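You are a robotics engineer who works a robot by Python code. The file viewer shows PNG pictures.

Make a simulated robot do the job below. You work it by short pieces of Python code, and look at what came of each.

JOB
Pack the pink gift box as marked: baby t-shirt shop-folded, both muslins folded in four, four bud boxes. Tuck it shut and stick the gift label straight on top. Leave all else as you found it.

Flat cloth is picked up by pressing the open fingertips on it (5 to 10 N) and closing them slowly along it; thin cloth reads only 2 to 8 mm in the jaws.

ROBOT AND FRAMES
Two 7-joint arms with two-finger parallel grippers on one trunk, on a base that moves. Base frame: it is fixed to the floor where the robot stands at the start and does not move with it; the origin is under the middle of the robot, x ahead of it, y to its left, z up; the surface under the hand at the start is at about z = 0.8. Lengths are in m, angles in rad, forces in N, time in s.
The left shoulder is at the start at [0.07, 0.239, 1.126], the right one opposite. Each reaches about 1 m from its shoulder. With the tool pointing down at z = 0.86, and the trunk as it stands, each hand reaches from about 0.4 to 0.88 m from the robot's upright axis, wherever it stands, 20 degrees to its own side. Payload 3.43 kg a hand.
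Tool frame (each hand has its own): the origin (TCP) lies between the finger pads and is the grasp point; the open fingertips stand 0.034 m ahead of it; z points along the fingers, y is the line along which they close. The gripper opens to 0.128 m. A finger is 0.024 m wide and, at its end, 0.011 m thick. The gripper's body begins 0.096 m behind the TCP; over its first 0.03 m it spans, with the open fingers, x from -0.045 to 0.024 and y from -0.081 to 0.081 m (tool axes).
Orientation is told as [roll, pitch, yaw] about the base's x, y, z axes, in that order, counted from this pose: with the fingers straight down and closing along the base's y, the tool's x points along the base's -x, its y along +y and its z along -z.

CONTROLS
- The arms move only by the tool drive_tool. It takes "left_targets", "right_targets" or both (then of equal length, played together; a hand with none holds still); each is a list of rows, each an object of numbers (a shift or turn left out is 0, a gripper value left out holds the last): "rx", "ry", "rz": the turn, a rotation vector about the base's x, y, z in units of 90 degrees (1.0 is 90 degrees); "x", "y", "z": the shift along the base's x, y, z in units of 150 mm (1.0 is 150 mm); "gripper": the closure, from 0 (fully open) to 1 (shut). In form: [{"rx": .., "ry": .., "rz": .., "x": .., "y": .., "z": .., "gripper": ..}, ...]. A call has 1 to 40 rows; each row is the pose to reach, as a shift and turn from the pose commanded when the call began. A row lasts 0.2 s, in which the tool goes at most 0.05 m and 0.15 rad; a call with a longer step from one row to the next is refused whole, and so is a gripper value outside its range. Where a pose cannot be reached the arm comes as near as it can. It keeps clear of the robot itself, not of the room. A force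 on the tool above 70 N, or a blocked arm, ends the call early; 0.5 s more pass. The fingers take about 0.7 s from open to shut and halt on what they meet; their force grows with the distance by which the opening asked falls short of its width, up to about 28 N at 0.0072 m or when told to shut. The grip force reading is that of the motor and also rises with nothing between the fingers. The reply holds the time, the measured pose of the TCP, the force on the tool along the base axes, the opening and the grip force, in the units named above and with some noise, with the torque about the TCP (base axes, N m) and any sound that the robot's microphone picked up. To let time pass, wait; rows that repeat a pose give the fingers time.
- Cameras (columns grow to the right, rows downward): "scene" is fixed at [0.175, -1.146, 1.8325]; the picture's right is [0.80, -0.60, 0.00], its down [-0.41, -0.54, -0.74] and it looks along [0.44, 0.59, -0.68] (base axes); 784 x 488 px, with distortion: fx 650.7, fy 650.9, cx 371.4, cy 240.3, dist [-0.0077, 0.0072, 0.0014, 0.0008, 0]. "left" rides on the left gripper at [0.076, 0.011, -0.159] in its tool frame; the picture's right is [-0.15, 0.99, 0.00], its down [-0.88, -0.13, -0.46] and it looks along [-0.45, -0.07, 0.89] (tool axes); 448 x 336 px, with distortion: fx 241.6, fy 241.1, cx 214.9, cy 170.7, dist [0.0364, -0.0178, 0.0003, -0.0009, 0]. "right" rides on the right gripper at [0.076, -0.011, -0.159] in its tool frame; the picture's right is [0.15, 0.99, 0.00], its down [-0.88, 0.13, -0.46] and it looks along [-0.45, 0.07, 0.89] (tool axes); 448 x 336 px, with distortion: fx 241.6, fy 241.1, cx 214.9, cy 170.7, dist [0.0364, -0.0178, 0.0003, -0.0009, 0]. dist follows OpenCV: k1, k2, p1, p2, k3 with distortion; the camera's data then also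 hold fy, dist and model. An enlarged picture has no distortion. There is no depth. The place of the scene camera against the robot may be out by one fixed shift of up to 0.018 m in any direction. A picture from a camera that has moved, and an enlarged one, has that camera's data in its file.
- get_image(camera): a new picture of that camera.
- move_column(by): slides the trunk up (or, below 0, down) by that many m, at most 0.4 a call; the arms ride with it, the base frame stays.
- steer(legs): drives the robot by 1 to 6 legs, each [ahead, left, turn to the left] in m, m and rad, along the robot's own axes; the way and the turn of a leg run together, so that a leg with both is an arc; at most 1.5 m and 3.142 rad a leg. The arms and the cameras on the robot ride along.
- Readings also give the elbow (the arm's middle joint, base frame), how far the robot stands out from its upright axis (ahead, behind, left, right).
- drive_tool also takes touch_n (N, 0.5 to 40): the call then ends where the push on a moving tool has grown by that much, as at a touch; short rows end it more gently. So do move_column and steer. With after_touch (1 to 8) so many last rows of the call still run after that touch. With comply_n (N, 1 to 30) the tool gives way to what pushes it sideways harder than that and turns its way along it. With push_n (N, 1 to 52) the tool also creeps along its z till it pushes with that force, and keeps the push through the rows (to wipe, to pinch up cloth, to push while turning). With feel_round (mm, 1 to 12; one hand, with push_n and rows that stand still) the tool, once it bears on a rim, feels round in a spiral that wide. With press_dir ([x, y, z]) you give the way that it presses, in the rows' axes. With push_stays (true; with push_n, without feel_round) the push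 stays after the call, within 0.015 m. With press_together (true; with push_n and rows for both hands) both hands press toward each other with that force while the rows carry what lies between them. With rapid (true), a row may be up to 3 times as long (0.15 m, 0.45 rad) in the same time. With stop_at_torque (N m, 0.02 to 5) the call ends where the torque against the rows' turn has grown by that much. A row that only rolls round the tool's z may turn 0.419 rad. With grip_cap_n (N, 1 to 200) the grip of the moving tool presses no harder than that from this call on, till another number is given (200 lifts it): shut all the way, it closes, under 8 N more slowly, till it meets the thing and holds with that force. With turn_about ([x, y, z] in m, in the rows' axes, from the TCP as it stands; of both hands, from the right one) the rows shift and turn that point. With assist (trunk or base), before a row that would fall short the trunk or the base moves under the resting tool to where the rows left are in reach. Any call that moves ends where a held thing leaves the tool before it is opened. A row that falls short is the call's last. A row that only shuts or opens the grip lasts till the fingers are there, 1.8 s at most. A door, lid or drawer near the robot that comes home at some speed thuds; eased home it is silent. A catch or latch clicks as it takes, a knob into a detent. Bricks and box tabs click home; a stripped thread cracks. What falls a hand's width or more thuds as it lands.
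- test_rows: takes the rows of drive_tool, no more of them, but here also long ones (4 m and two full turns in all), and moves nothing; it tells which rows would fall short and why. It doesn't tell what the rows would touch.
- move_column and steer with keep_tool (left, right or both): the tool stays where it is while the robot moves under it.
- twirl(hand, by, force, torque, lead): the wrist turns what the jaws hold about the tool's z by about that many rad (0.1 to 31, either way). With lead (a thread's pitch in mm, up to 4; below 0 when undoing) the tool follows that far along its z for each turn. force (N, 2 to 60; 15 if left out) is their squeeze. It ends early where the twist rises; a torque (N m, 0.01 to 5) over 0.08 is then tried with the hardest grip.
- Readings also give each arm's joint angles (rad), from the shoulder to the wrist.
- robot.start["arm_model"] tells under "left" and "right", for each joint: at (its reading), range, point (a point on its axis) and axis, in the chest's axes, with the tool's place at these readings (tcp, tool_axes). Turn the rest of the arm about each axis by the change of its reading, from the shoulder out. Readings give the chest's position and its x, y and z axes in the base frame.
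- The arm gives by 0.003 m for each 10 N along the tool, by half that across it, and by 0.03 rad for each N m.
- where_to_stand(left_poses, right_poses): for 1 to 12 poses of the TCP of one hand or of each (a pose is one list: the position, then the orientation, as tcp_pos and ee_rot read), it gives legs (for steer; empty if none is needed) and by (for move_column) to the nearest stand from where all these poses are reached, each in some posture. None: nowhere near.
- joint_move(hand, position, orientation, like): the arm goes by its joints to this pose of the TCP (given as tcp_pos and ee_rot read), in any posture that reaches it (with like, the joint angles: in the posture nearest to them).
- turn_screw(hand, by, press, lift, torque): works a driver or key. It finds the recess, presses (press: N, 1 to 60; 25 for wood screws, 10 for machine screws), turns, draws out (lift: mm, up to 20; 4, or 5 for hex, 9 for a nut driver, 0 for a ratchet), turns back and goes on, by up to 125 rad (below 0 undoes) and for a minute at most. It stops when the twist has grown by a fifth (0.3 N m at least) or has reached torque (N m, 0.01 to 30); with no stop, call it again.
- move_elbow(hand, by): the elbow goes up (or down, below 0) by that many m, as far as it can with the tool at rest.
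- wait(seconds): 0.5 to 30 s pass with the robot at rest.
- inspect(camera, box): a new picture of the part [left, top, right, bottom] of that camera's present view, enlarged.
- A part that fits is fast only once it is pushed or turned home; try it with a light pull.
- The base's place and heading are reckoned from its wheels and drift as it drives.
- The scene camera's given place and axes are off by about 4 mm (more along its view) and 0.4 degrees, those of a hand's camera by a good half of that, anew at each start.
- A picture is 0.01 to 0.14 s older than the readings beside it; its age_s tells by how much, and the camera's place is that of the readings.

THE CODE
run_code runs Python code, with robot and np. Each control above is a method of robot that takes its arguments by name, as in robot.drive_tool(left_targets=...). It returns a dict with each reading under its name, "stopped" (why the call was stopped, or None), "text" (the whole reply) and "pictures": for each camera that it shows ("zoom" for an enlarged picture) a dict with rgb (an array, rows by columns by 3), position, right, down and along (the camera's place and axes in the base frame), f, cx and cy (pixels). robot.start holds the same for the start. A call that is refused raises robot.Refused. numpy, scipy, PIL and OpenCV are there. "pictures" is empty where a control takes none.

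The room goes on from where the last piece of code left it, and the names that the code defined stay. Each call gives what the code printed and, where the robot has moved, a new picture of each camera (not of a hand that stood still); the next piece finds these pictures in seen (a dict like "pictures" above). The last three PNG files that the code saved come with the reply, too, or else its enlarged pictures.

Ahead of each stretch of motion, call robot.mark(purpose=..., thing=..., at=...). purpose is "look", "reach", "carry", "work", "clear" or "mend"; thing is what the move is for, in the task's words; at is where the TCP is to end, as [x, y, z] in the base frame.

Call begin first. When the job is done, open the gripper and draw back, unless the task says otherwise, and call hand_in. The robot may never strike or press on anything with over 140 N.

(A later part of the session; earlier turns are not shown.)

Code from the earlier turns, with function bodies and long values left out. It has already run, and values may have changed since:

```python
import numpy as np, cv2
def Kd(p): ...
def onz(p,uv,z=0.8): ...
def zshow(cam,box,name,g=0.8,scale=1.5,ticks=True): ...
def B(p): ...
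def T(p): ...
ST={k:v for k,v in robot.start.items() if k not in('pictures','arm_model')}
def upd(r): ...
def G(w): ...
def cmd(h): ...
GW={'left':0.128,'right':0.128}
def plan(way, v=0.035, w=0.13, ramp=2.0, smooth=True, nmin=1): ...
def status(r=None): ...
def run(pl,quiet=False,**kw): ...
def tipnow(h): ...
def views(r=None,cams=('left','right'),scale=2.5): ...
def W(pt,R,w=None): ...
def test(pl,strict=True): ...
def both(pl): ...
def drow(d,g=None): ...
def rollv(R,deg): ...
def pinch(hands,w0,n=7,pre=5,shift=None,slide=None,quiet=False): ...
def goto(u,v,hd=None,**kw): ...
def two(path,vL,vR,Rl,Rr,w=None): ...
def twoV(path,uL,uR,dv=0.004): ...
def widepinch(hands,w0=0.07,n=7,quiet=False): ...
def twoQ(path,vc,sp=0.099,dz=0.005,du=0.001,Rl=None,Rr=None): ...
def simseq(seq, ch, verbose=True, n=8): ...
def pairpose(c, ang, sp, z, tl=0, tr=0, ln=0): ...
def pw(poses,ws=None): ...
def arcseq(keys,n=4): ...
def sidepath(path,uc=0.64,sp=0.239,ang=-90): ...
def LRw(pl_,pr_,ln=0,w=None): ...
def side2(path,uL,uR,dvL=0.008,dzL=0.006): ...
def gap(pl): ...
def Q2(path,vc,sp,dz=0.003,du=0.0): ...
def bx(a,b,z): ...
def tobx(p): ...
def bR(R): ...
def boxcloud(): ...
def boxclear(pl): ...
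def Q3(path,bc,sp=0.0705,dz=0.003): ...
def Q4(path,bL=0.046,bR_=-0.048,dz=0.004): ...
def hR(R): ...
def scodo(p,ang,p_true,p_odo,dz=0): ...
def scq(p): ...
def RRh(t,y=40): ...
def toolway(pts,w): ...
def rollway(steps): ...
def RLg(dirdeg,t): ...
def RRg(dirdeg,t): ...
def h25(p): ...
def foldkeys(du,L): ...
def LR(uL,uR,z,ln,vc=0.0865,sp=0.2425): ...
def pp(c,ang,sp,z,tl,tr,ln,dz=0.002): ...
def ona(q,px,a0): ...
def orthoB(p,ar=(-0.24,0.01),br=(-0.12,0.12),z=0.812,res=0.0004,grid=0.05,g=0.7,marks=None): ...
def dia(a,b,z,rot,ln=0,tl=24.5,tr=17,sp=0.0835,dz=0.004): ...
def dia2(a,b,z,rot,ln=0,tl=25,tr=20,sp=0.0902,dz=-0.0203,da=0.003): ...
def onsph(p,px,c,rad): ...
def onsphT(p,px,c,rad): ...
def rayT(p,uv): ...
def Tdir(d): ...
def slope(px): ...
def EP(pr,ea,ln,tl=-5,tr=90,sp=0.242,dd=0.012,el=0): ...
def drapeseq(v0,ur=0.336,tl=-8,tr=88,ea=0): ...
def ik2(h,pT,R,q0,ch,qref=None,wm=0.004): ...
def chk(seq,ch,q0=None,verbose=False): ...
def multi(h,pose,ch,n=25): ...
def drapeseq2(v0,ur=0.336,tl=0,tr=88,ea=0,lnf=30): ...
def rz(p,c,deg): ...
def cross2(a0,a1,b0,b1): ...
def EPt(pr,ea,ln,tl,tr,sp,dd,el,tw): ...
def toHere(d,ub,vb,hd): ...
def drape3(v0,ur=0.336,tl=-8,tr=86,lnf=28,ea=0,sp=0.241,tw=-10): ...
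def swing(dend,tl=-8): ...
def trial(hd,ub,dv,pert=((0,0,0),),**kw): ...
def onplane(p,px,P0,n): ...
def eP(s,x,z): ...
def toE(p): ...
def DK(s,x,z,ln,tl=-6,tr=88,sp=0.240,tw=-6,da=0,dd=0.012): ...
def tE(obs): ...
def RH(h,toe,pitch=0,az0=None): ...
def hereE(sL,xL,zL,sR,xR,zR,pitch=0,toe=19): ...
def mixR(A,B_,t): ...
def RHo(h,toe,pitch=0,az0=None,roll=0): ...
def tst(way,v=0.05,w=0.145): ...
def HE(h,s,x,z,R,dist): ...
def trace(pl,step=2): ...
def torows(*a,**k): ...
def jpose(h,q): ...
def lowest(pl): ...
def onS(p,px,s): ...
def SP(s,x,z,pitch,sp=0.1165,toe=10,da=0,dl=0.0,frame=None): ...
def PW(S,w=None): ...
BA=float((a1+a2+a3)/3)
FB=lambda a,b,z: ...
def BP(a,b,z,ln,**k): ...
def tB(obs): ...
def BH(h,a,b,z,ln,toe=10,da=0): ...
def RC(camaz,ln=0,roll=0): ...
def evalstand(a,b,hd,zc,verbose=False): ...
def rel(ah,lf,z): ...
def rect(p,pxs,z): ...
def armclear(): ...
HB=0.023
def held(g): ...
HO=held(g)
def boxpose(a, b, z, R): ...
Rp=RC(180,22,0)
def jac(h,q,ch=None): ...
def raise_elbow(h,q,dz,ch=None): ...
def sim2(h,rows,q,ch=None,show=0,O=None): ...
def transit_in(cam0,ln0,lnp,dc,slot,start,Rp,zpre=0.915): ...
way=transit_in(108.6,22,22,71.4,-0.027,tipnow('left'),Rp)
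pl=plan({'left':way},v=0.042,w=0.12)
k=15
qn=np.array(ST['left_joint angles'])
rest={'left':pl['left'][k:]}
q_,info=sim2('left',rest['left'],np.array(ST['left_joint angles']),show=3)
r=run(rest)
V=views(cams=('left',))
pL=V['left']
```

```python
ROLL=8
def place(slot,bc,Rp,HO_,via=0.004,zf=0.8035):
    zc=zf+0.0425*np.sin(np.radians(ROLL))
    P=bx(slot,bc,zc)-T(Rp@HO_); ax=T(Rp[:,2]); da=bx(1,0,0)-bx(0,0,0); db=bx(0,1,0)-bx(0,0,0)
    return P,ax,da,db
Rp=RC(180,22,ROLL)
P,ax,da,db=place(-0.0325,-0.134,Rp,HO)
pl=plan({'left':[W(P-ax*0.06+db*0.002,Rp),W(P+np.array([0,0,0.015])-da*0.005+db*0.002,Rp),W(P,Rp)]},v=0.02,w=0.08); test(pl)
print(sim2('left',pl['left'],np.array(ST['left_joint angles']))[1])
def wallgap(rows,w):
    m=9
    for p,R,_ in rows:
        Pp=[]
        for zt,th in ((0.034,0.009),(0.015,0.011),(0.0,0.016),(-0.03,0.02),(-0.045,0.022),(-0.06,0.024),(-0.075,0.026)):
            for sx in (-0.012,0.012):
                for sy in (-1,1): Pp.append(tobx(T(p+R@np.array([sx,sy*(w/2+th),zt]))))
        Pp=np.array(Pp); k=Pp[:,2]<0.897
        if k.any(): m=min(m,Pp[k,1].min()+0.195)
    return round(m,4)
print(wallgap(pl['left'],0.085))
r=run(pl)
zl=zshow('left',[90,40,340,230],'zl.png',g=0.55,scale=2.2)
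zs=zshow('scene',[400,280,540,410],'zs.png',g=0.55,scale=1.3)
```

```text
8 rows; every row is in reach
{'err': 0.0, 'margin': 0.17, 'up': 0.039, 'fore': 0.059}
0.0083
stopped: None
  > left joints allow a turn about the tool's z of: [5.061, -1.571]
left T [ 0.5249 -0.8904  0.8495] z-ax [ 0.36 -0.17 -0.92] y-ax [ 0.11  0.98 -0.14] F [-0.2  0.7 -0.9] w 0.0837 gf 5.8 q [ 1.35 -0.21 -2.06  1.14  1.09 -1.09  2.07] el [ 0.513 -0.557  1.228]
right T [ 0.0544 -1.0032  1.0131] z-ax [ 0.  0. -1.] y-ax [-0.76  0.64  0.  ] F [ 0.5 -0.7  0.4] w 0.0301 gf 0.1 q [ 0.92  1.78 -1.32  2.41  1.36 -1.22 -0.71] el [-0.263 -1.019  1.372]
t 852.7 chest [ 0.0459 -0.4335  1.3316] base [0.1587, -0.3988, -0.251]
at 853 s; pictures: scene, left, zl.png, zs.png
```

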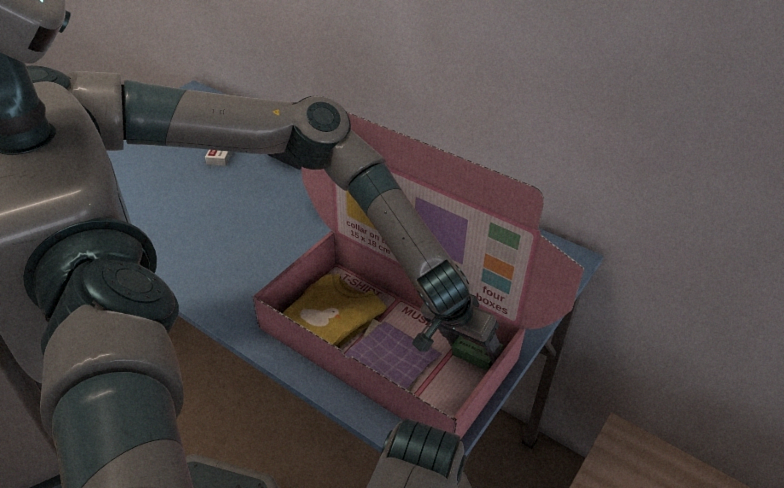

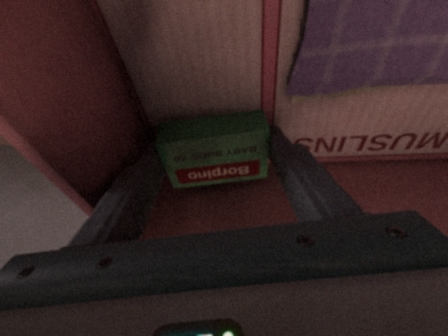

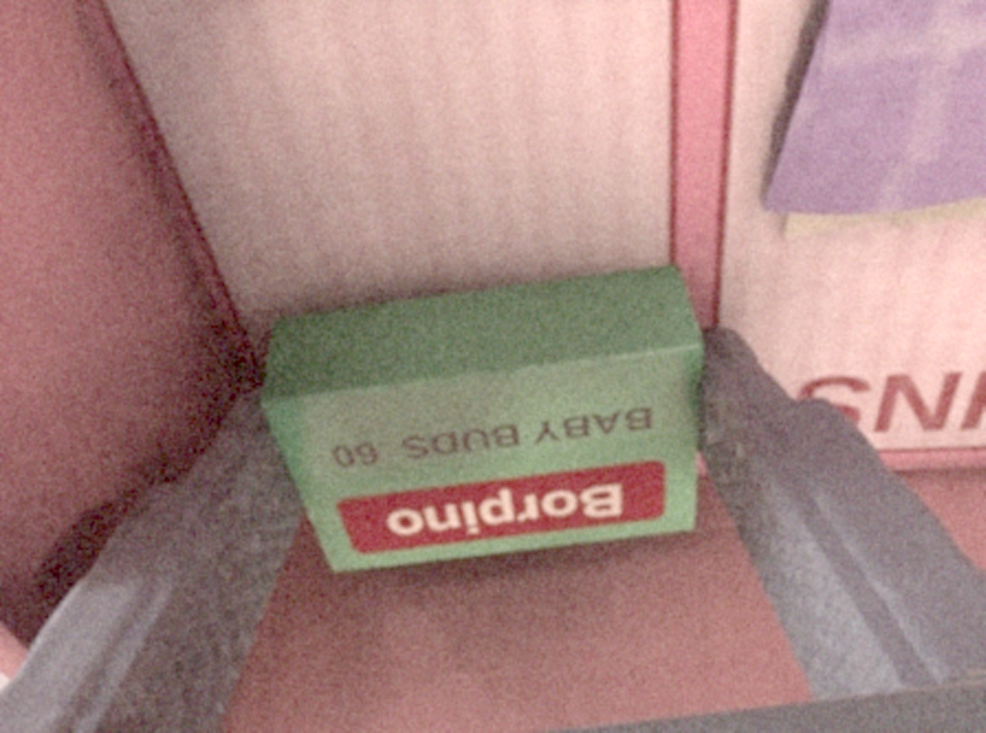

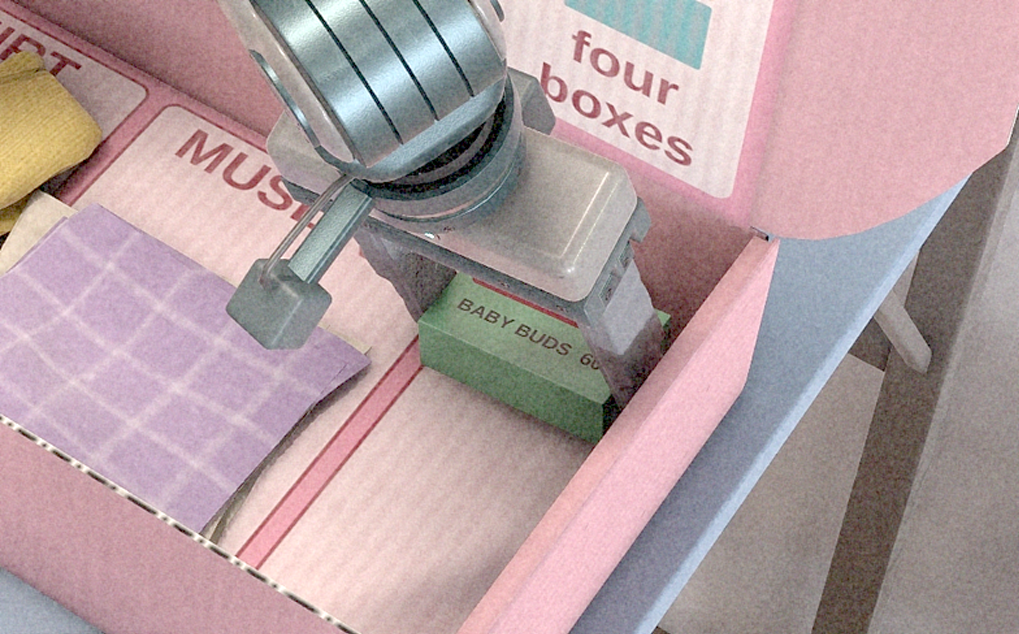

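```python
P2=P-db*0.003-np.array([0,0,0.0015])
r=run(plan({'left':[W(P2,Rp)]},v=0.01,w=0.1),quiet=True); print(ST['left_force'])
robot.mark(purpose='clear',thing='green bud box',at=[float(x) for x in B(bx(-0.08,-0.115,0.96))])
r=upd(robot.drive_tool(left_targets=[{'gripper':G(0.0915)}])); GW['left']=0.0915
pl=plan({'left':[W(P2-ax*0.03+db*0.001,Rp,0.0915),W(P2-ax*0.075+db*0.004,Rp,0.0915),W(bx(-0.085,-0.105,0.935),RC(180,20,4),0.095)]},v=0.028,w=0.1); test(pl); print(wallgap(pl['left'],0.0915))
r=run(pl); print(armclear())
V=views(cams=('left',))
def transit_out(cam0,dc,ln0,ln1,end,wend=0.104):
    mid=[(-0.15,0.14,0.95,0.12,ln0*0.4),(-0.125,0.36,0.945,0.4,-2),(-0.03,0.475,0.945,0.65,0)]
    return [W(bx(a,b,z),RC(cam0+dc*t,ln),wend) for a,b,z,t,ln in mid]+end
Rw=RC(-62,14)
way=transit_out(180,118,20,14,[W(bx(0.08,0.64,0.94),RC(285,8),0.104),W(bx(0.148,0.765,0.885),Rw,0.104)])
pl=plan({'left':way},v=0.042,w=0.12); test(pl,strict=False); boxclear(pl)
qn=np.array(ST['left_joint angles'])
for dz in (0,0.04,0.07):
    q1=raise_elbow('left',qn,dz) if dz else qn; print(dz,np.round(q1,2),sim2('left',pl['left'],q1,show=3 if dz==0.04 else 0)[1])
```

```text
[-0.7, 2.7, 2.4]
7 rows; every row is in reach
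0.0031
stopped: None
  > left joints allow a turn about the tool's z of: [5.061, -1.571]
left T [ 0.4808 -0.8597  0.9648] z-ax [ 0.33 -0.1  -0.94] y-ax [ 0.11  0.99 -0.07] F [-0.   0.3 -1.3] w 0.0948 gf 0.0 q [ 1.56 -0.15 -1.96  1.46  1.25 -1.29  2.16] el [ 0.54  -0.549  1.315]
right T [ 0.0543 -1.003   1.0132] z-ax [ 0.  0. -1.] y-ax [-0.76  0.64  0.  ] F [ 0.8 -0.8  0.5] w 0.0301 gf 0.0 q [ 0.92  1.78 -1.31  2.41  1.36 -1.22 -0.71] el [-0.263 -1.019  1.372]
t 856.1 chest [ 0.0457 -0.4333  1.3311] base [0.1587, -0.3988, -0.251]
{'left': (0.065, 0.083, array([-0.07,  0.21,  1.32])), 'right': (0.504, 0.408, array([-0.82, -0.34,  1.37]))}
26 rows; every row is in reach
left min clearance 0.019 at row 11 0.357
0 [ 1.56 -0.15 -1.96  1.46  1.25 -1.29  2.16] {'err': 0.0, 'margin': 0.07, 'up': 0.059, 'fore': 0.064}
0 [ 1.68 -0.2  -2.11  1.48  1.38 -1.14  2.21] el [-0.08  0.2   1.36] up 0.108 fore 0.107
3 [ 1.74 -0.03 -2.11  1.86  1.37 -1.16  2.48] el [-0.05  0.26  1.39] up 0.116 fore 0.108
6 [ 1.77  0.21 -2.15  2.16  1.35 -1.14  2.64] el [-0.01  0.35  1.4 ] up 0.137 fore 0.096
9 [ 1.78  0.56 -2.24  2.37  1.25 -1.1   2.82] el [0.01 0.51 1.39] up 0.224 fore 0.091
12 [ 1.84  0.96 -2.36  2.44  1.23 -1.06  2.81] el [-0.04  0.67  1.38] up 0.318 fore 0.088
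15 [ 1.93  1.18 -2.41  2.28  1.34 -1.09  2.76] el [-0.1   0.75  1.37] up 0.358 fore 0.104
18 [ 2.    1.32 -2.44  2.03  1.44 -1.18  2.7 ] el [-0.14  0.79  1.36] up 0.374 fore 0.176
21 [ 1.98  1.33 -2.46  1.69  1.53 -1.22  2.63] el [-0.14  0.79  1.36] up 0.375 fore 0.275
24 [ 1.77  1.21 -2.46  1.26  1.73 -1.12  2.46] el [-0.1   0.76  1.34] up 0.354 fore 0.358
25 [ 1.74  1.19 -2.46  1.21  1.75 -1.11  2.44] el [-0.1   0.75  1.34] up 0.350 fore 0.363
0.04 [ 1.67 -0.21 -2.11  1.46  1.38 -1.14  2.2 ] {'err': 0.0, 'margin': 0.07, 'up': 0.108, 'fore': 0.086}
0.07 [ 1.76 -0.26 -2.23  1.46  1.48 -1.02  2.22] {'err': 0.0, 'margin': 0.02, 'up': 0.142, 'fore': 0.086}
at 856 s; pictures: scene, left, left.png
```

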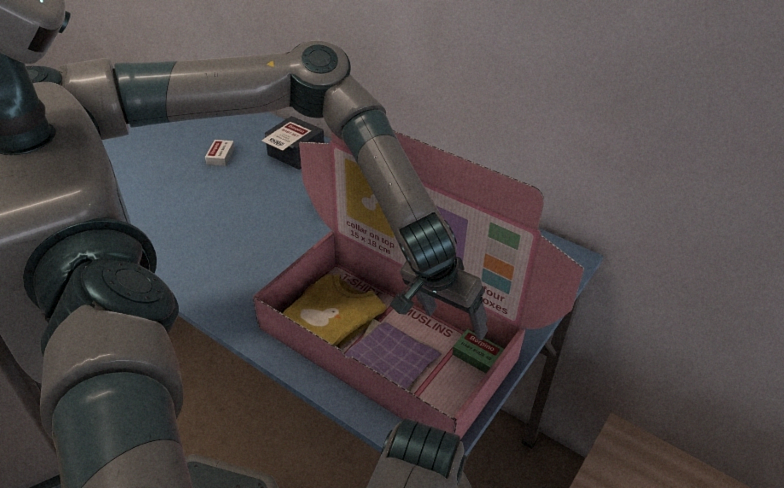

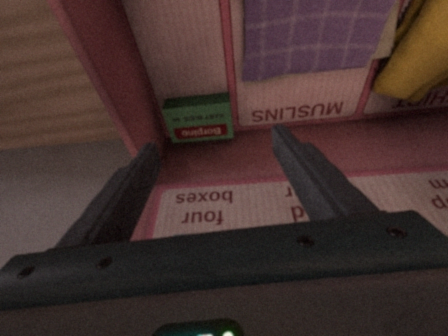

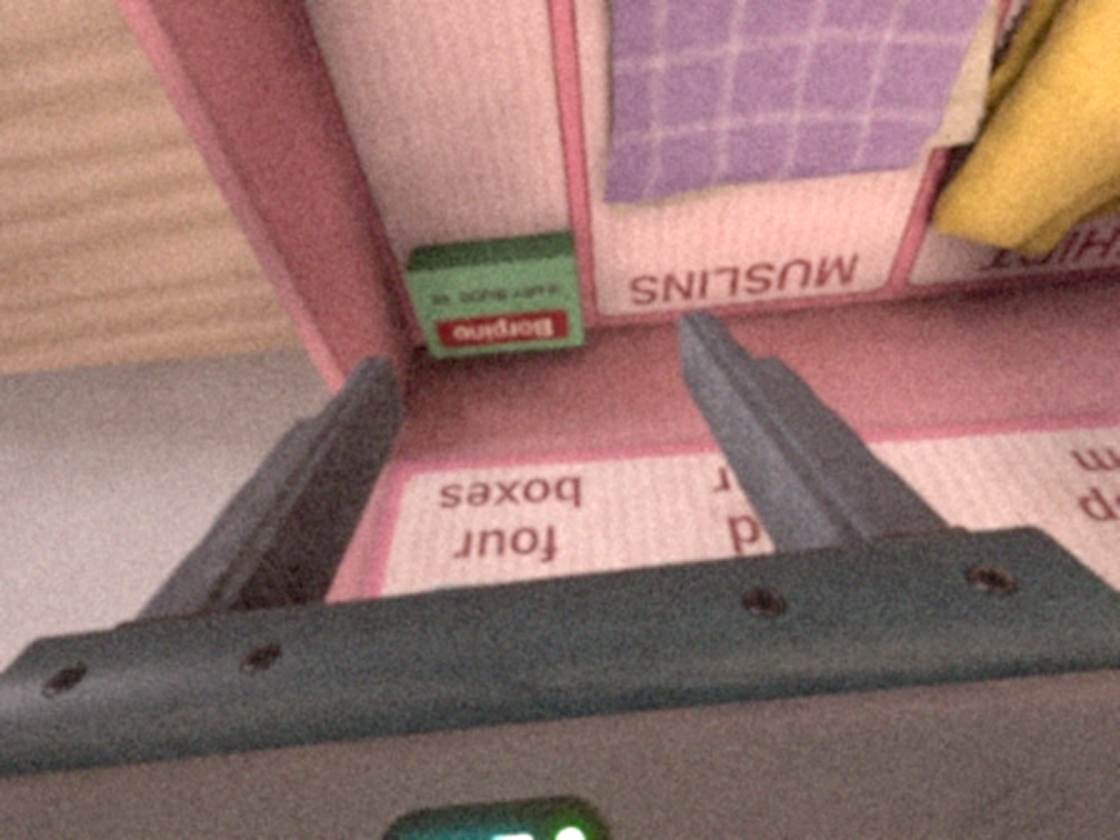

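```python
print(rect(V['left'],[h25(p) for p in [(407,271),(573,250),(583,345),(436,359)]],0.826))
def transit_out(cams,ln0,end,wend=0.104):
    mid=[(-0.15,0.14,0.95,ln0*0.4),(-0.13,0.36,0.945,-2),(-0.035,0.48,0.945,0)]
    return [W(bx(a,b,z),RC(c,ln),wend) for (a,b,z,ln),c in zip(mid,cams)]+end
way=transit_out((184,196,222),20,[W(bx(0.075,0.64,0.94),RC(272,7),0.104),W(bx(0.148,0.765,0.885),Rw,0.104)])
pl=plan({'left':way},v=0.042,w=0.12); boxclear(pl)
robot.mark(purpose='reach',thing='white bud box',at=[float(x) for x in B(bx(0.142,0.778,0.845))])
r=upd(robot.move_elbow(hand='left',by=0.035))
test(pl); q_,info=sim2('left',pl['left'],np.array(ST['left_joint angles'])); print(info); assert info['up']>0.08
r=run(pl); print(armclear())
V=views(cams=('left',))
```

```text
(array([-0.0341, -0.1328,  0.826 ]), 0.0837, 0.0587, 90.8, -0.3)
left min clearance 0.027 at row 13 0.357
29 rows; every row is in reach
{'err': 0.0, 'margin': 0.02, 'up': 0.109, 'fore': 0.088}
stopped: None
  > left joints allow a turn about the tool's z of: [5.411, -0.524]
left T [ 0.8225 -0.0315  0.9167] z-ax [-0.09  0.23 -0.97] y-ax [-0.93 -0.37 -0.  ] F [-0.6 -0.  -0.3] w 0.1037 gf 0.0 q [ 1.55  1.26 -2.11  1.22  1.59 -1.23  2.46] el [0.561 0.011 1.311]
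right T [ 0.0551 -1.0019  1.0137] z-ax [ 0.  0. -1.] y-ax [-0.76  0.64  0.  ] F [ 0.5 -0.  -0.3] w 0.0301 gf 0.1 q [ 0.92  1.77 -1.32  2.4   1.36 -1.22 -0.71] el [-0.263 -1.019  1.372]
t 864.3 chest [ 0.0469 -0.4295  1.3318] base [0.1587, -0.3988, -0.251]
{'left': (0.356, 0.368, array([-0.11,  0.77,  1.31])), 'right': (0.505, 0.407, array([-0.82, -0.34,  1.37]))}
at 864 s; pictures: scene, left, left.png
```

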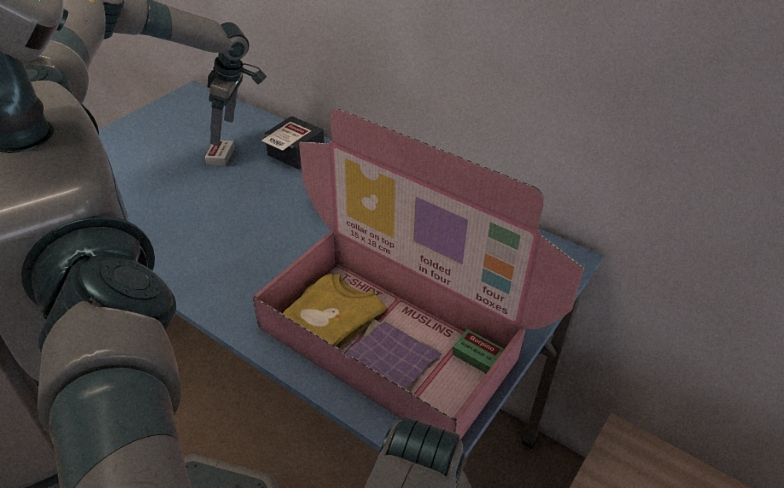

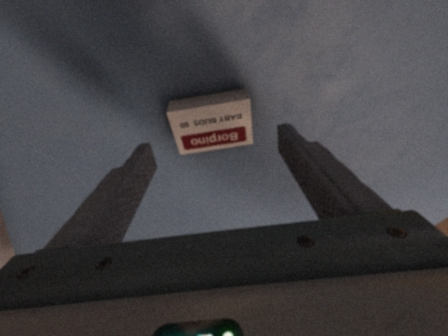

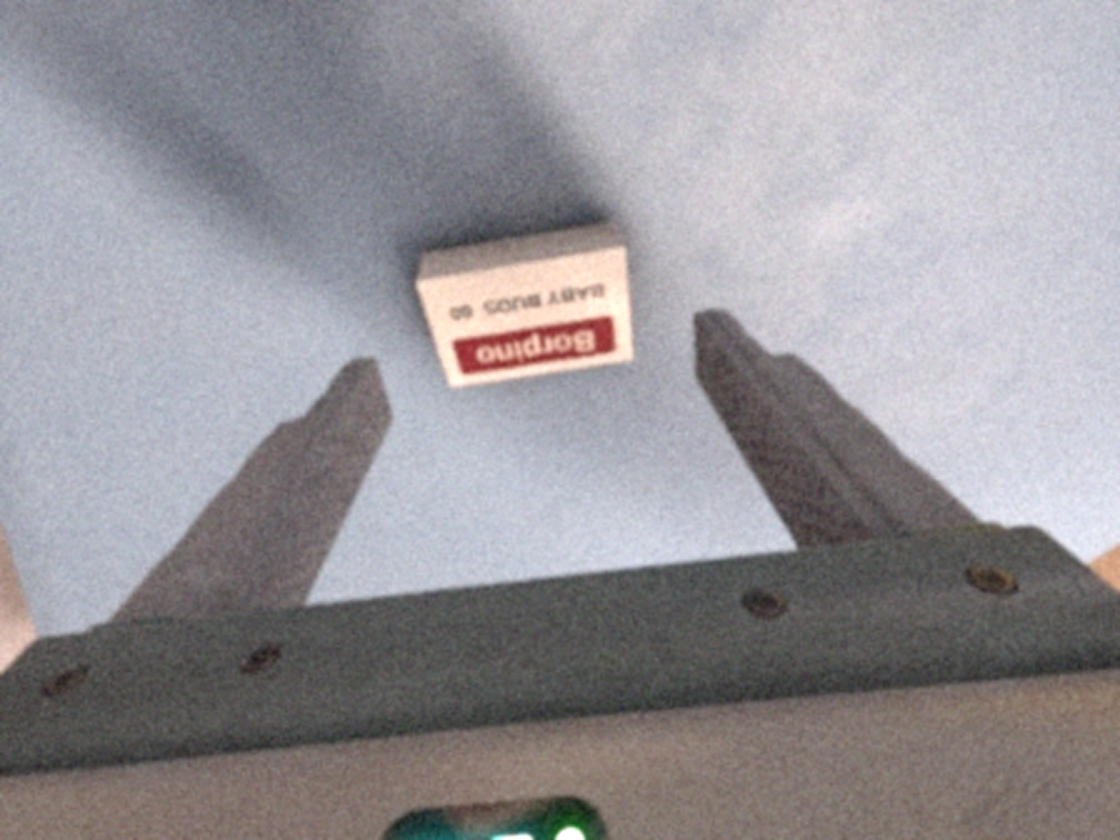

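```python
def pick(g,camaz,ln,name,tz=0.8125):
    c=g[0]; R=RC(camaz,ln); cd=np.array([np.cos(np.radians(camaz+BA)),np.sin(np.radians(camaz+BA)),0])
    t=bx(c[0],c[1],tz)-cd*0.008*np.sin(np.radians(ln))
    pl=plan({'left':[W(t+np.array([0,0,0.025])+0.025*np.tan(np.radians(ln))*cd,R,0.102),W(t,R,0.100)]},v=0.022,w=0.1); test(pl); boxclear(pl)
    info=sim2('left',pl['left'],np.array(ST['left_joint angles']))[1]; print(info); assert min(info['up'],info['fore'])>0.025
    robot.mark(purpose='reach',thing=name,at=[float(x) for x in pl['left'][-1][0]])
    r=run(pl,quiet=True)
    r=upd(robot.drive_tool(left_targets=[{'gripper':1.0}]*3,grip_cap_n=6)); GW['left']=0.0; status(r)
    return zshow('left',[130,80,300,210],'zl.png',g=0.6,scale=2.0)
g=rect(V['left'],[h25(p) for p in [(417,281),(627,246),(633,358),(450,387)]],0.823); print(g)
camW=(g[3]+90+g[4]+180)/2 if abs(g[3]+90-(g[4]+180))<20 else None
print(camW, g[3]+90, g[4]+180)
camW=((g[3]+90)%360*2+(g[4]+180)%360)/3; print(camW)
zl=pick(g,camW,18,'white bud box')
```

```text
(array([0.1445, 0.7841, 0.823 ]), 0.0868, 0.0554, -150.8, 118.3)
None -60.80000000000001 298.3
298.90000000000003
6 rows; every row is in reach
left min clearance 0.357 at row 0 0.368
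{'err': 0.0, 'margin': 0.43, 'up': 0.327, 'fore': 0.352}
stopped: None
  > left joints allow a turn about the tool's z of: [5.411, -0.524]
left T [ 0.8209 -0.0126  0.843 ] z-ax [-0.12  0.29 -0.95] y-ax [-0.92 -0.39  0.  ] F [-0.2  0.7  0.7] w 0.0839 gf 5.1 q [ 1.37  1.14 -2.15  1.03  1.68 -1.1   2.43] el [ 0.583 -0.027  1.274]
right T [ 0.0551 -1.0019  1.0137] z-ax [ 0.  0. -1.] y-ax [-0.76  0.64  0.  ] F [ 0.1 -0.2 -0.2] w 0.0301 gf 0.0 q [ 0.92  1.77 -1.32  2.4   1.36 -1.22 -0.71] el [-0.263 -1.019  1.372]
t 868.1 chest [ 0.0469 -0.4295  1.3318] base [0.1587, -0.3988, -0.251]
at 868 s; pictures: scene, left, zl.png
```

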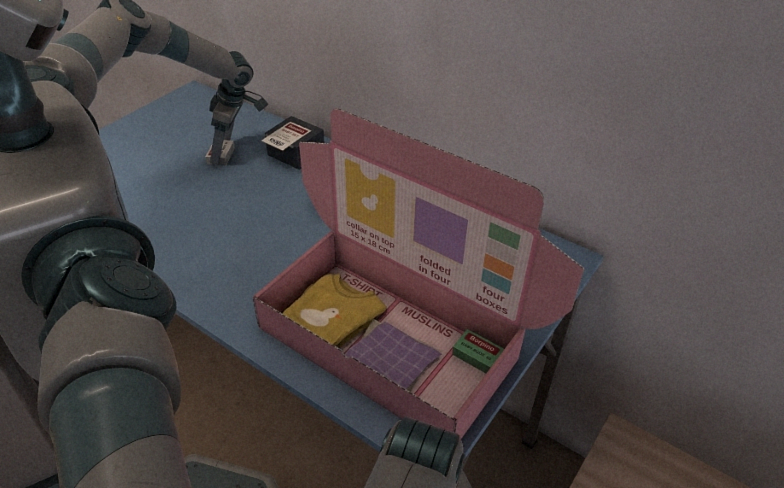

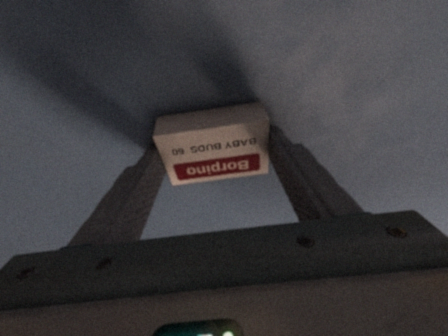

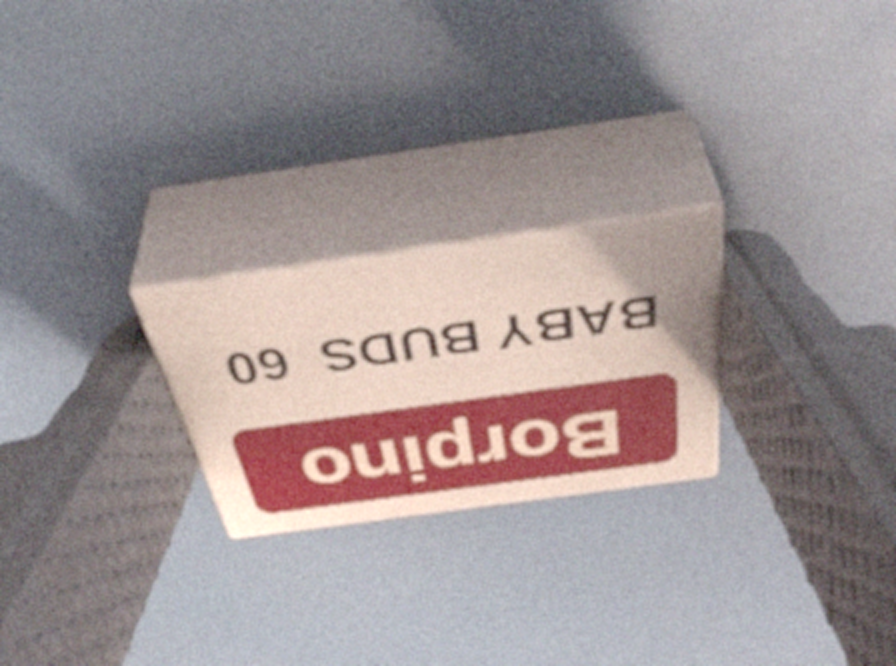

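```python
g=rect(zl,[(131,287),(722,201),(718,475),(230,540)],0.8+HB); print(g); HO=held(g); print(HO)
def carry(first,cams,Rp,slot,name,lnp):
    mid=[(-0.035,0.475,0.94,0),(-0.128,0.36,0.94,-2)]
    way1=first+[W(bx(a,b,z),RC(c,ln)) for (a,b,z,ln),c in zip(mid,cams[:2])]
    pl=plan({'left':way1},v=0.042,w=0.12); test(pl); boxclear(pl)
    info=sim2('left',pl['left'],np.array(ST['left_joint angles']))[1]; print(info); assert min(info['up'],info['fore'])>0.025
    robot.mark(purpose='carry',thing=name,at=[float(x) for x in B(bx(slot-0.01,-0.13,0.85))])
    r=run(pl,quiet=True); assert not r['stopped'],r['stopped']
    ez=T(ST['left_elbow'])[2]; print('elbow',ez)
    if ez<1.39: upd(robot.move_elbow(hand='left',by=float(1.415-ez)))
    way2=[W(bx(-0.155,0.16,0.94),RC(cams[2],lnp*0.4)),W(bx(slot-0.012 if slot>-0.18 else slot+0.003,-0.122,0.912)-T(Rp@HO),Rp)]
    pl=plan({'left':way2},v=0.042,w=0.12); test(pl); boxclear(pl)
    info=sim2('left',pl['left'],np.array(ST['left_joint angles']))[1]; print(info); assert info['up']>0.075
    r=run(pl); print(armclear())
    return views(cams=('left',))
Rp=RC(180,18,ROLL); st=tipnow('left'); R0=cmd('left')[1]
V=carry([W(st+[0,0,0.035],R0),W(bx(0.125,0.755,0.90),RC(292,14)),W(bx(0.06,0.63,0.935),RC(262,6))],(215,194,183),Rp,-0.09,'white bud box',18)
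```

```text
(array([0.1455, 0.7864, 0.823 ]), 0.0862, 0.0564, -150.7, 119.1)
[ 0.0047 -0.0002  0.0097]
20 rows; every row is in reach
left min clearance 0.009 at row 17 0.048
{'err': 0.0, 'margin': 0.09, 'up': 0.295, 'fore': 0.076}
elbow 1.3280000000000003
14 rows; every row is in reach
left min clearance 0.043 at row 2 0.062
{'err': 0.0, 'margin': 0.08, 'up': 0.107, 'fore': 0.082}
stopped: None
  > left joints allow a turn about the tool's z of: [5.236, -1.571]
left T [ 0.4649 -0.8718  0.9526] z-ax [ 0.29 -0.16 -0.94] y-ax [ 0.1   0.98 -0.14] F [ 0.3  0.7 -0.8] w 0.0839 gf 6.1 q [ 1.56 -0.17 -1.99  1.46  1.23 -1.2   2.21] el [ 0.535 -0.553  1.313]
right T [ 0.0545 -1.0029  1.0132] z-ax [ 0.  0. -1.] y-ax [-0.76  0.64  0.  ] F [ 0.7 -0.6  0.1] w 0.0301 gf 0.0 q [ 0.92  1.77 -1.31  2.41  1.36 -1.22 -0.71] el [-0.263 -1.019  1.372]
t 877.9 chest [ 0.0458 -0.4333  1.3313] base [0.1587, -0.3988, -0.251]
{'left': (0.065, 0.083, array([-0.08,  0.21,  1.31])), 'right': (0.504, 0.407, array([-0.82, -0.34,  1.37]))}
at 878 s; pictures: scene, left, left.png
```

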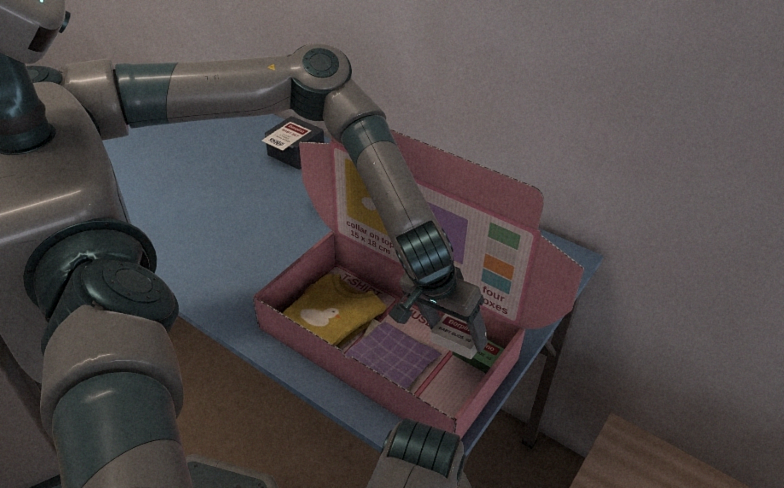

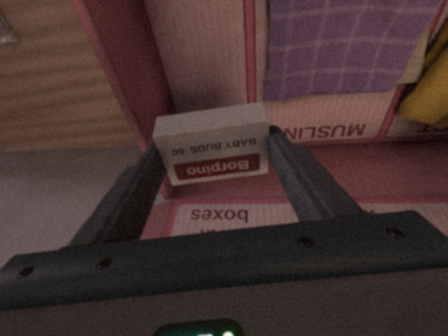

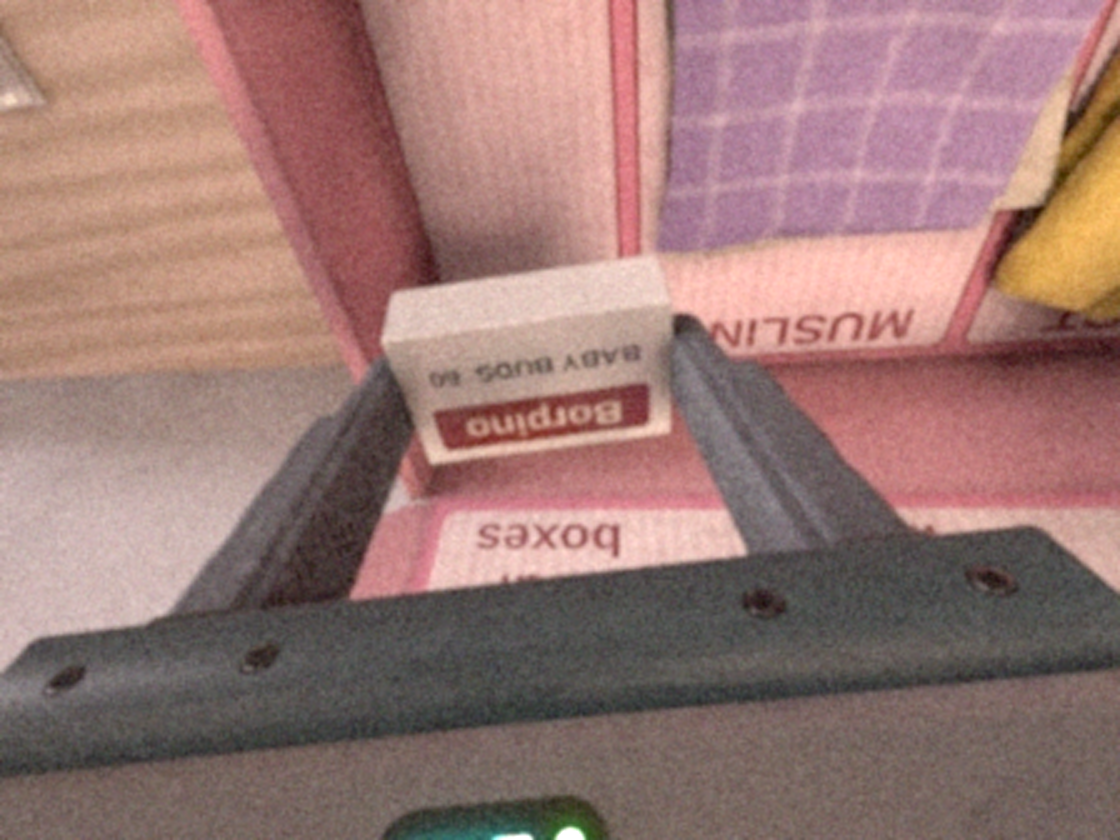

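```python
def setdown(slot,Rp,name,nextlean,back=0.006,camz=180):
    P,ax,da,db=place(slot,-0.1365,Rp,HO,zf=0.8025)
    pl=plan({'left':[W(P-ax*0.055+db*0.003-da*back*0.3,Rp),W(P+np.array([0,0,0.022])-da*back+db*0.003,Rp),W(P+np.array([0,0,0.005])-da*back*0.8+db*0.001,Rp),W(P,Rp)]},v=0.018,w=0.08); test(pl)
    print(sim2('left',pl['left'],np.array(ST['left_joint angles']))[1],wallgap(pl['left'],0.085))
    r=run(pl,quiet=True); print(r['stopped'],ST['left_force'])
    robot.mark(purpose='clear',thing=name,at=[float(x) for x in B(bx(slot-0.03,-0.11,0.965))])
    r=upd(robot.drive_tool(left_targets=[{'gripper':G(0.091)}])); GW['left']=0.091
    pl=plan({'left':[W(P-ax*0.03+db*0.001,Rp,0.091),W(P-ax*0.075+db*0.004,Rp,0.091),W(bx(max(slot-0.04,-0.19),-0.105,0.935),RC(camz,nextlean,4 if camz==180 else -4),0.095)]},v=0.028,w=0.1); test(pl); print(wallgap(pl['left'],0.091))
    r=run(pl); print(armclear())
    return views(cams=('left',))
V=setdown(-0.0905,Rp,'white bud box',14)
```

```text
9 rows; every row is in reach
{'err': 0.0, 'margin': 0.16, 'up': 0.047, 'fore': 0.067} 0.0062
None [-1.9, -0.8, 3.0]
7 rows; every row is in reach
0.0042
stopped: None
  > left joints allow a turn about the tool's z of: [5.061, -0.873]
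left T [ 0.4386 -0.8551  0.967 ] z-ax [ 0.23 -0.09 -0.97] y-ax [ 0.11  0.99 -0.07] F [-0.4  0.1 -1.6] w 0.0938 gf 0.1 q [ 1.53 -0.15 -1.89  1.5   1.29 -1.32  2.15] el [ 0.539 -0.548  1.304]
right T [ 0.0544 -1.0033  1.0131] z-ax [ 0.    0.01 -1.  ] y-ax [-0.76  0.64 -0.  ] F [ 1.1 -0.5  0.2] w 0.0301 gf 0.2 q [ 0.92  1.77 -1.32  2.41  1.36 -1.22 -0.71] el [-0.263 -1.019  1.372]
t 883.7 chest [ 0.0457 -0.4334  1.3318] base [0.1587, -0.3988, -0.251]
{'left': (0.056, 0.076, array([-0.07,  0.21,  1.3 ])), 'right': (0.505, 0.408, array([-0.82, -0.34,  1.37]))}
at 884 s; pictures: scene, left, left.png
```

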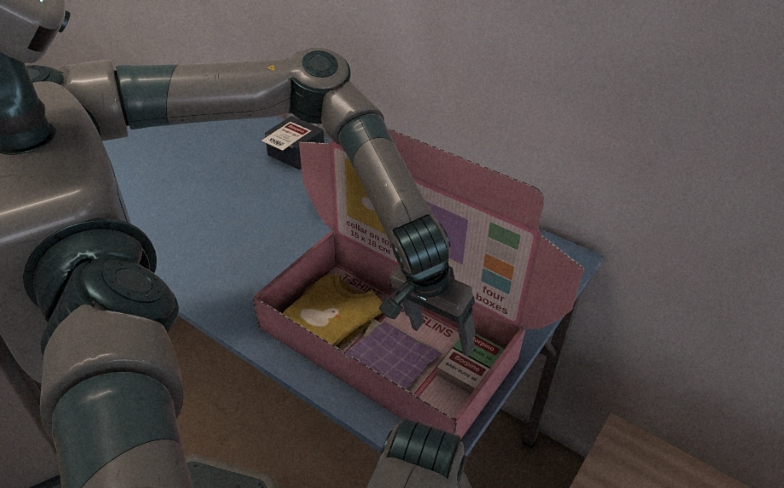

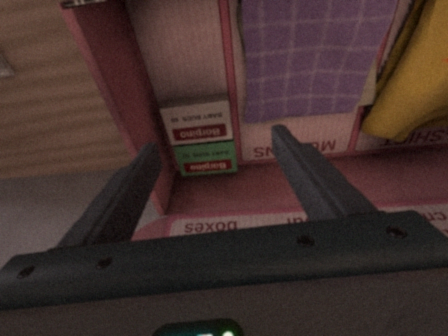

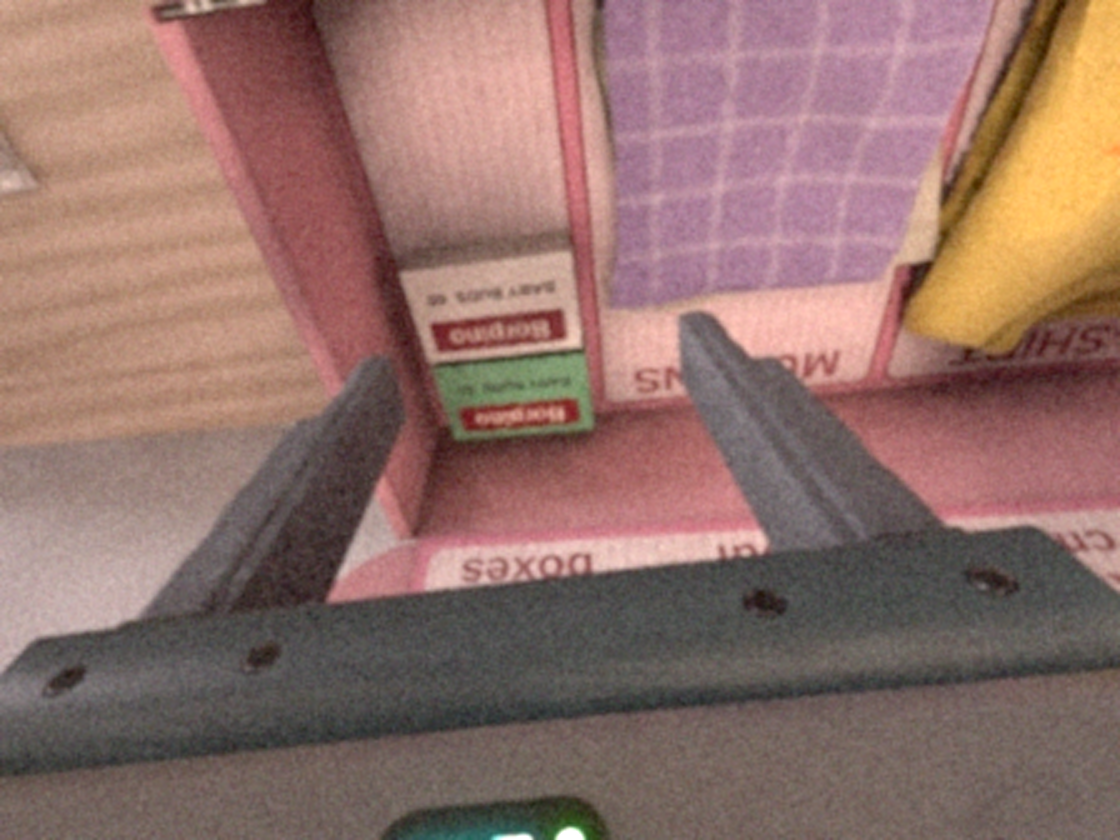

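```python
print(rect(V['left'],[h25(p) for p in [(399,272),(572,251),(583,349),(428,364)]],0.826))
def transit_out(cams,ln0,end,wend=0.104):
    mid=[(-0.16,0.14,0.95,ln0*0.4),(-0.135,0.365,0.945,-2),(-0.035,0.485,0.945,0)]
    return [W(bx(a,b,z),RC(c,ln),wend) for (a,b,z,ln),c in zip(mid,cams)]+end
Ro=RC(77.5,22)
way=transit_out((172,150,128),14,[W(bx(0.12,0.44,0.935),RC(102,10),0.104),W(bx(0.20,0.32,0.915),RC(84,19),0.104),W(bx(0.216,0.222,0.878),Ro,0.104)])
pl=plan({'left':way},v=0.042,w=0.12); boxclear(pl)
qn=np.array(ST['left_joint angles']); print(sim2('left',pl['left'],raise_elbow('left',qn,0.045),show=4)[1])
robot.mark(purpose='reach',thing='orange bud box',at=[float(x) for x in B(bx(0.212,0.205,0.845))])
r=upd(robot.move_elbow(hand='left',by=0.045))
test(pl); q_,info=sim2('left',pl['left'],np.array(ST['left_joint angles'])); print(info); assert info['up']>0.07 and info['fore']>0.05
r=run(pl); print(armclear())
V=views(cams=('left',))
```

```text
(array([-0.092 , -0.1349,  0.826 ]), 0.087, 0.0568, 90.0, -0.2)
left min clearance 0.050 at row 10 0.128
0 [ 1.65 -0.19 -2.05  1.52  1.43 -1.15  2.19] el [-0.08  0.2   1.35] up 0.100 fore 0.109
4 [ 1.73  0.08 -2.09  2.01  1.36 -1.12  2.3 ] el [-0.03  0.3   1.39] up 0.113 fore 0.101
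8 [ 1.79  0.43 -2.24  2.34  1.26 -1.05  2.08] el [0.01 0.45 1.4 ] up 0.192 fore 0.091
12 [ 1.95  0.84 -2.54  2.46  1.21 -0.95  1.44] el [-0.03  0.63  1.42] up 0.314 fore 0.092
16 [ 2.05  1.22 -2.55  2.21  1.37 -1.04  0.44] el [-0.11  0.77  1.39] up 0.368 fore 0.127
20 [ 1.89  1.05 -2.42  1.73  1.75 -0.82 -0.44] el [-0.06  0.71  1.38] up 0.337 fore 0.167
24 [ 1.59  0.76 -2.14  1.24  2.13 -0.86 -1.07] el [-0.    0.59  1.32] up 0.239 fore 0.171
27 [ 1.47  0.59 -2.05  1.01  2.21 -0.9  -1.22] el [0.01 0.51 1.28] up 0.167 fore 0.131
{'err': 0.0, 'margin': 0.02, 'up': 0.1, 'fore': 0.09}
28 rows; every row is in reach
{'err': 0.0, 'margin': 0.02, 'up': 0.095, 'fore': 0.088}
stopped: None
  > left joints allow a turn about the tool's z of: [1.92, -4.363]
left T [ 0.8313 -0.5589  0.9082] z-ax [-0.12 -0.35 -0.93] y-ax [ 0.95 -0.32 -0.  ] F [ 0.2  0.  -0.7] w 0.104 gf 0.0 q [ 1.38  0.63 -1.82  1.03  2.   -0.98 -1.14] el [ 0.648 -0.241  1.256]
right T [ 0.0544 -1.0027  1.0133] z-ax [ 0.  0. -1.] y-ax [-0.76  0.64  0.  ] F [ 0.5 -0.2 -0.1] w 0.0301 gf 0.0 q [ 0.91  1.78 -1.32  2.4   1.36 -1.21 -0.71] el [-0.263 -1.019  1.375]
t 890.7 chest [ 0.0472 -0.4314  1.3333] base [0.1587, -0.3988, -0.251]
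{'left': (0.167, 0.13, array([0.  , 0.53, 1.26])), 'right': (0.505, 0.407, array([-0.82, -0.34,  1.37]))}
at 891 s; pictures: scene, left, left.png
```

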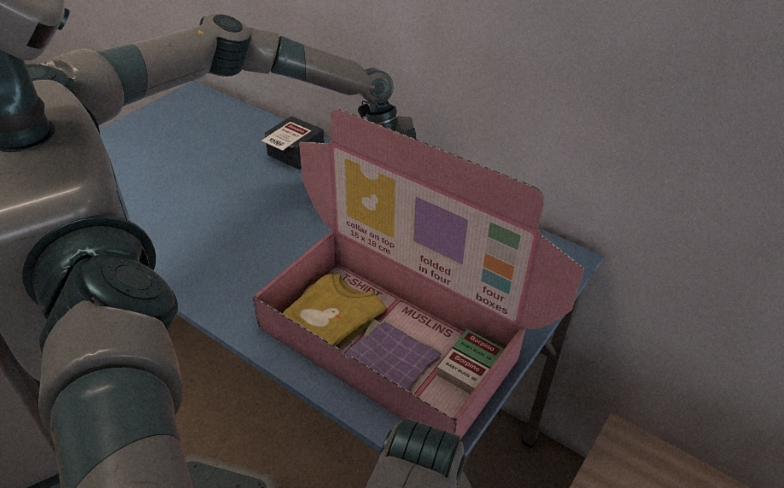

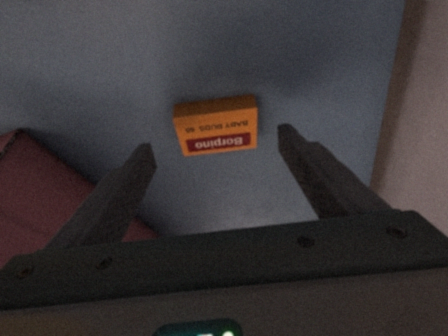

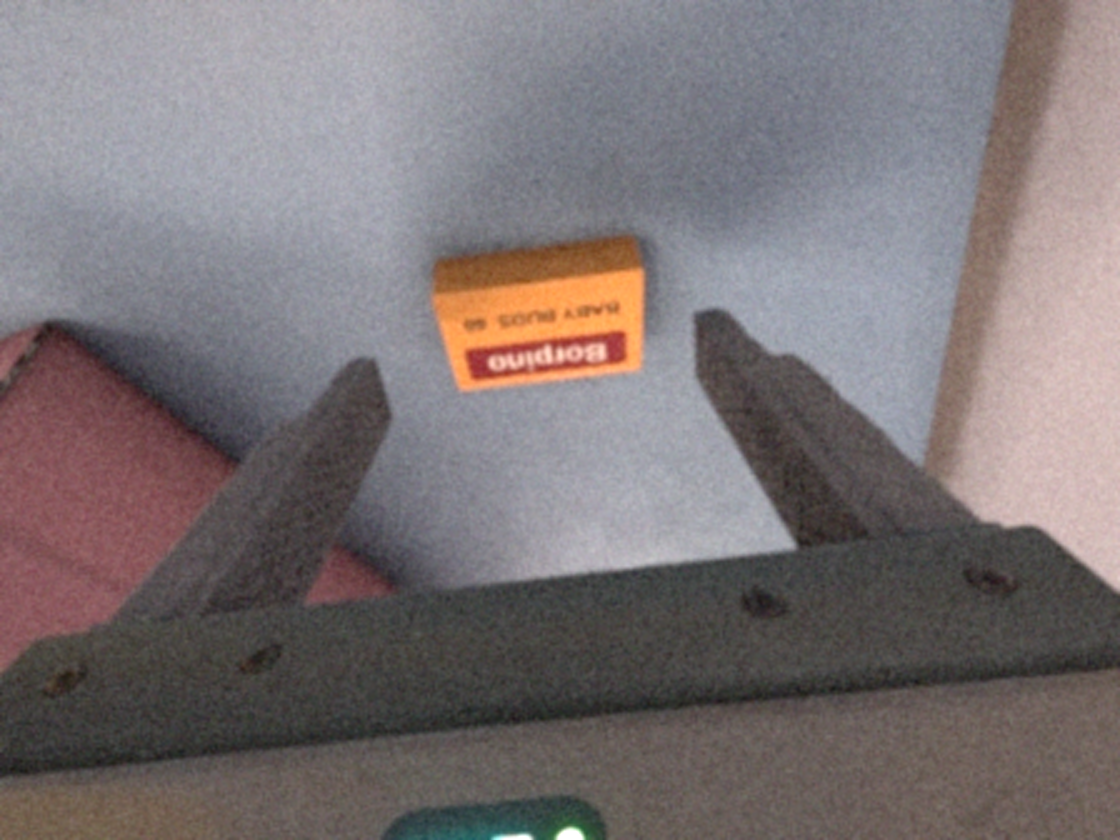

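```python
g=rect(V['left'],[h25(p) for p in [(434,295),(644,267),(641,370),(461,391)]],0.823); print(g)
camO=((g[3]+90)%360*2+(g[4]+180)%360)/3; print(camO)
zl=pick(g,camO,20,'orange bud box')
```

```text
(array([0.2124, 0.1947, 0.823 ]), 0.0855, 0.0565, -13.8, -104.5)
75.96666666666667
6 rows; every row is in reach
left min clearance 0.123 at row 5 0.123
{'err': 0.0, 'margin': 0.73, 'up': 0.093, 'fore': 0.076}
stopped: None
  > left joints allow a turn about the tool's z of: [1.745, -4.538]
left T [ 0.8235 -0.5894  0.8431] z-ax [-0.12 -0.32 -0.94] y-ax [ 0.94 -0.34 -0.  ] F [0.6 0.3 0.4] w 0.0839 gf 5.6 q [ 1.29  0.49 -1.84  0.85  2.02 -0.95 -1.21] el [ 0.636 -0.295  1.216]
right T [ 0.0545 -1.0031  1.0131] z-ax [ 0.  0. -1.] y-ax [-0.76  0.64  0.  ] F [ 0.5 -0.1 -0.3] w 0.0301 gf 0.1 q [ 0.91  1.78 -1.31  2.4   1.36 -1.21 -0.71] el [-0.264 -1.019  1.374]
t 894.8 chest [ 0.0472 -0.4317  1.3322] base [0.1587, -0.3988, -0.251]
at 895 s; pictures: scene, left, zl.png
```

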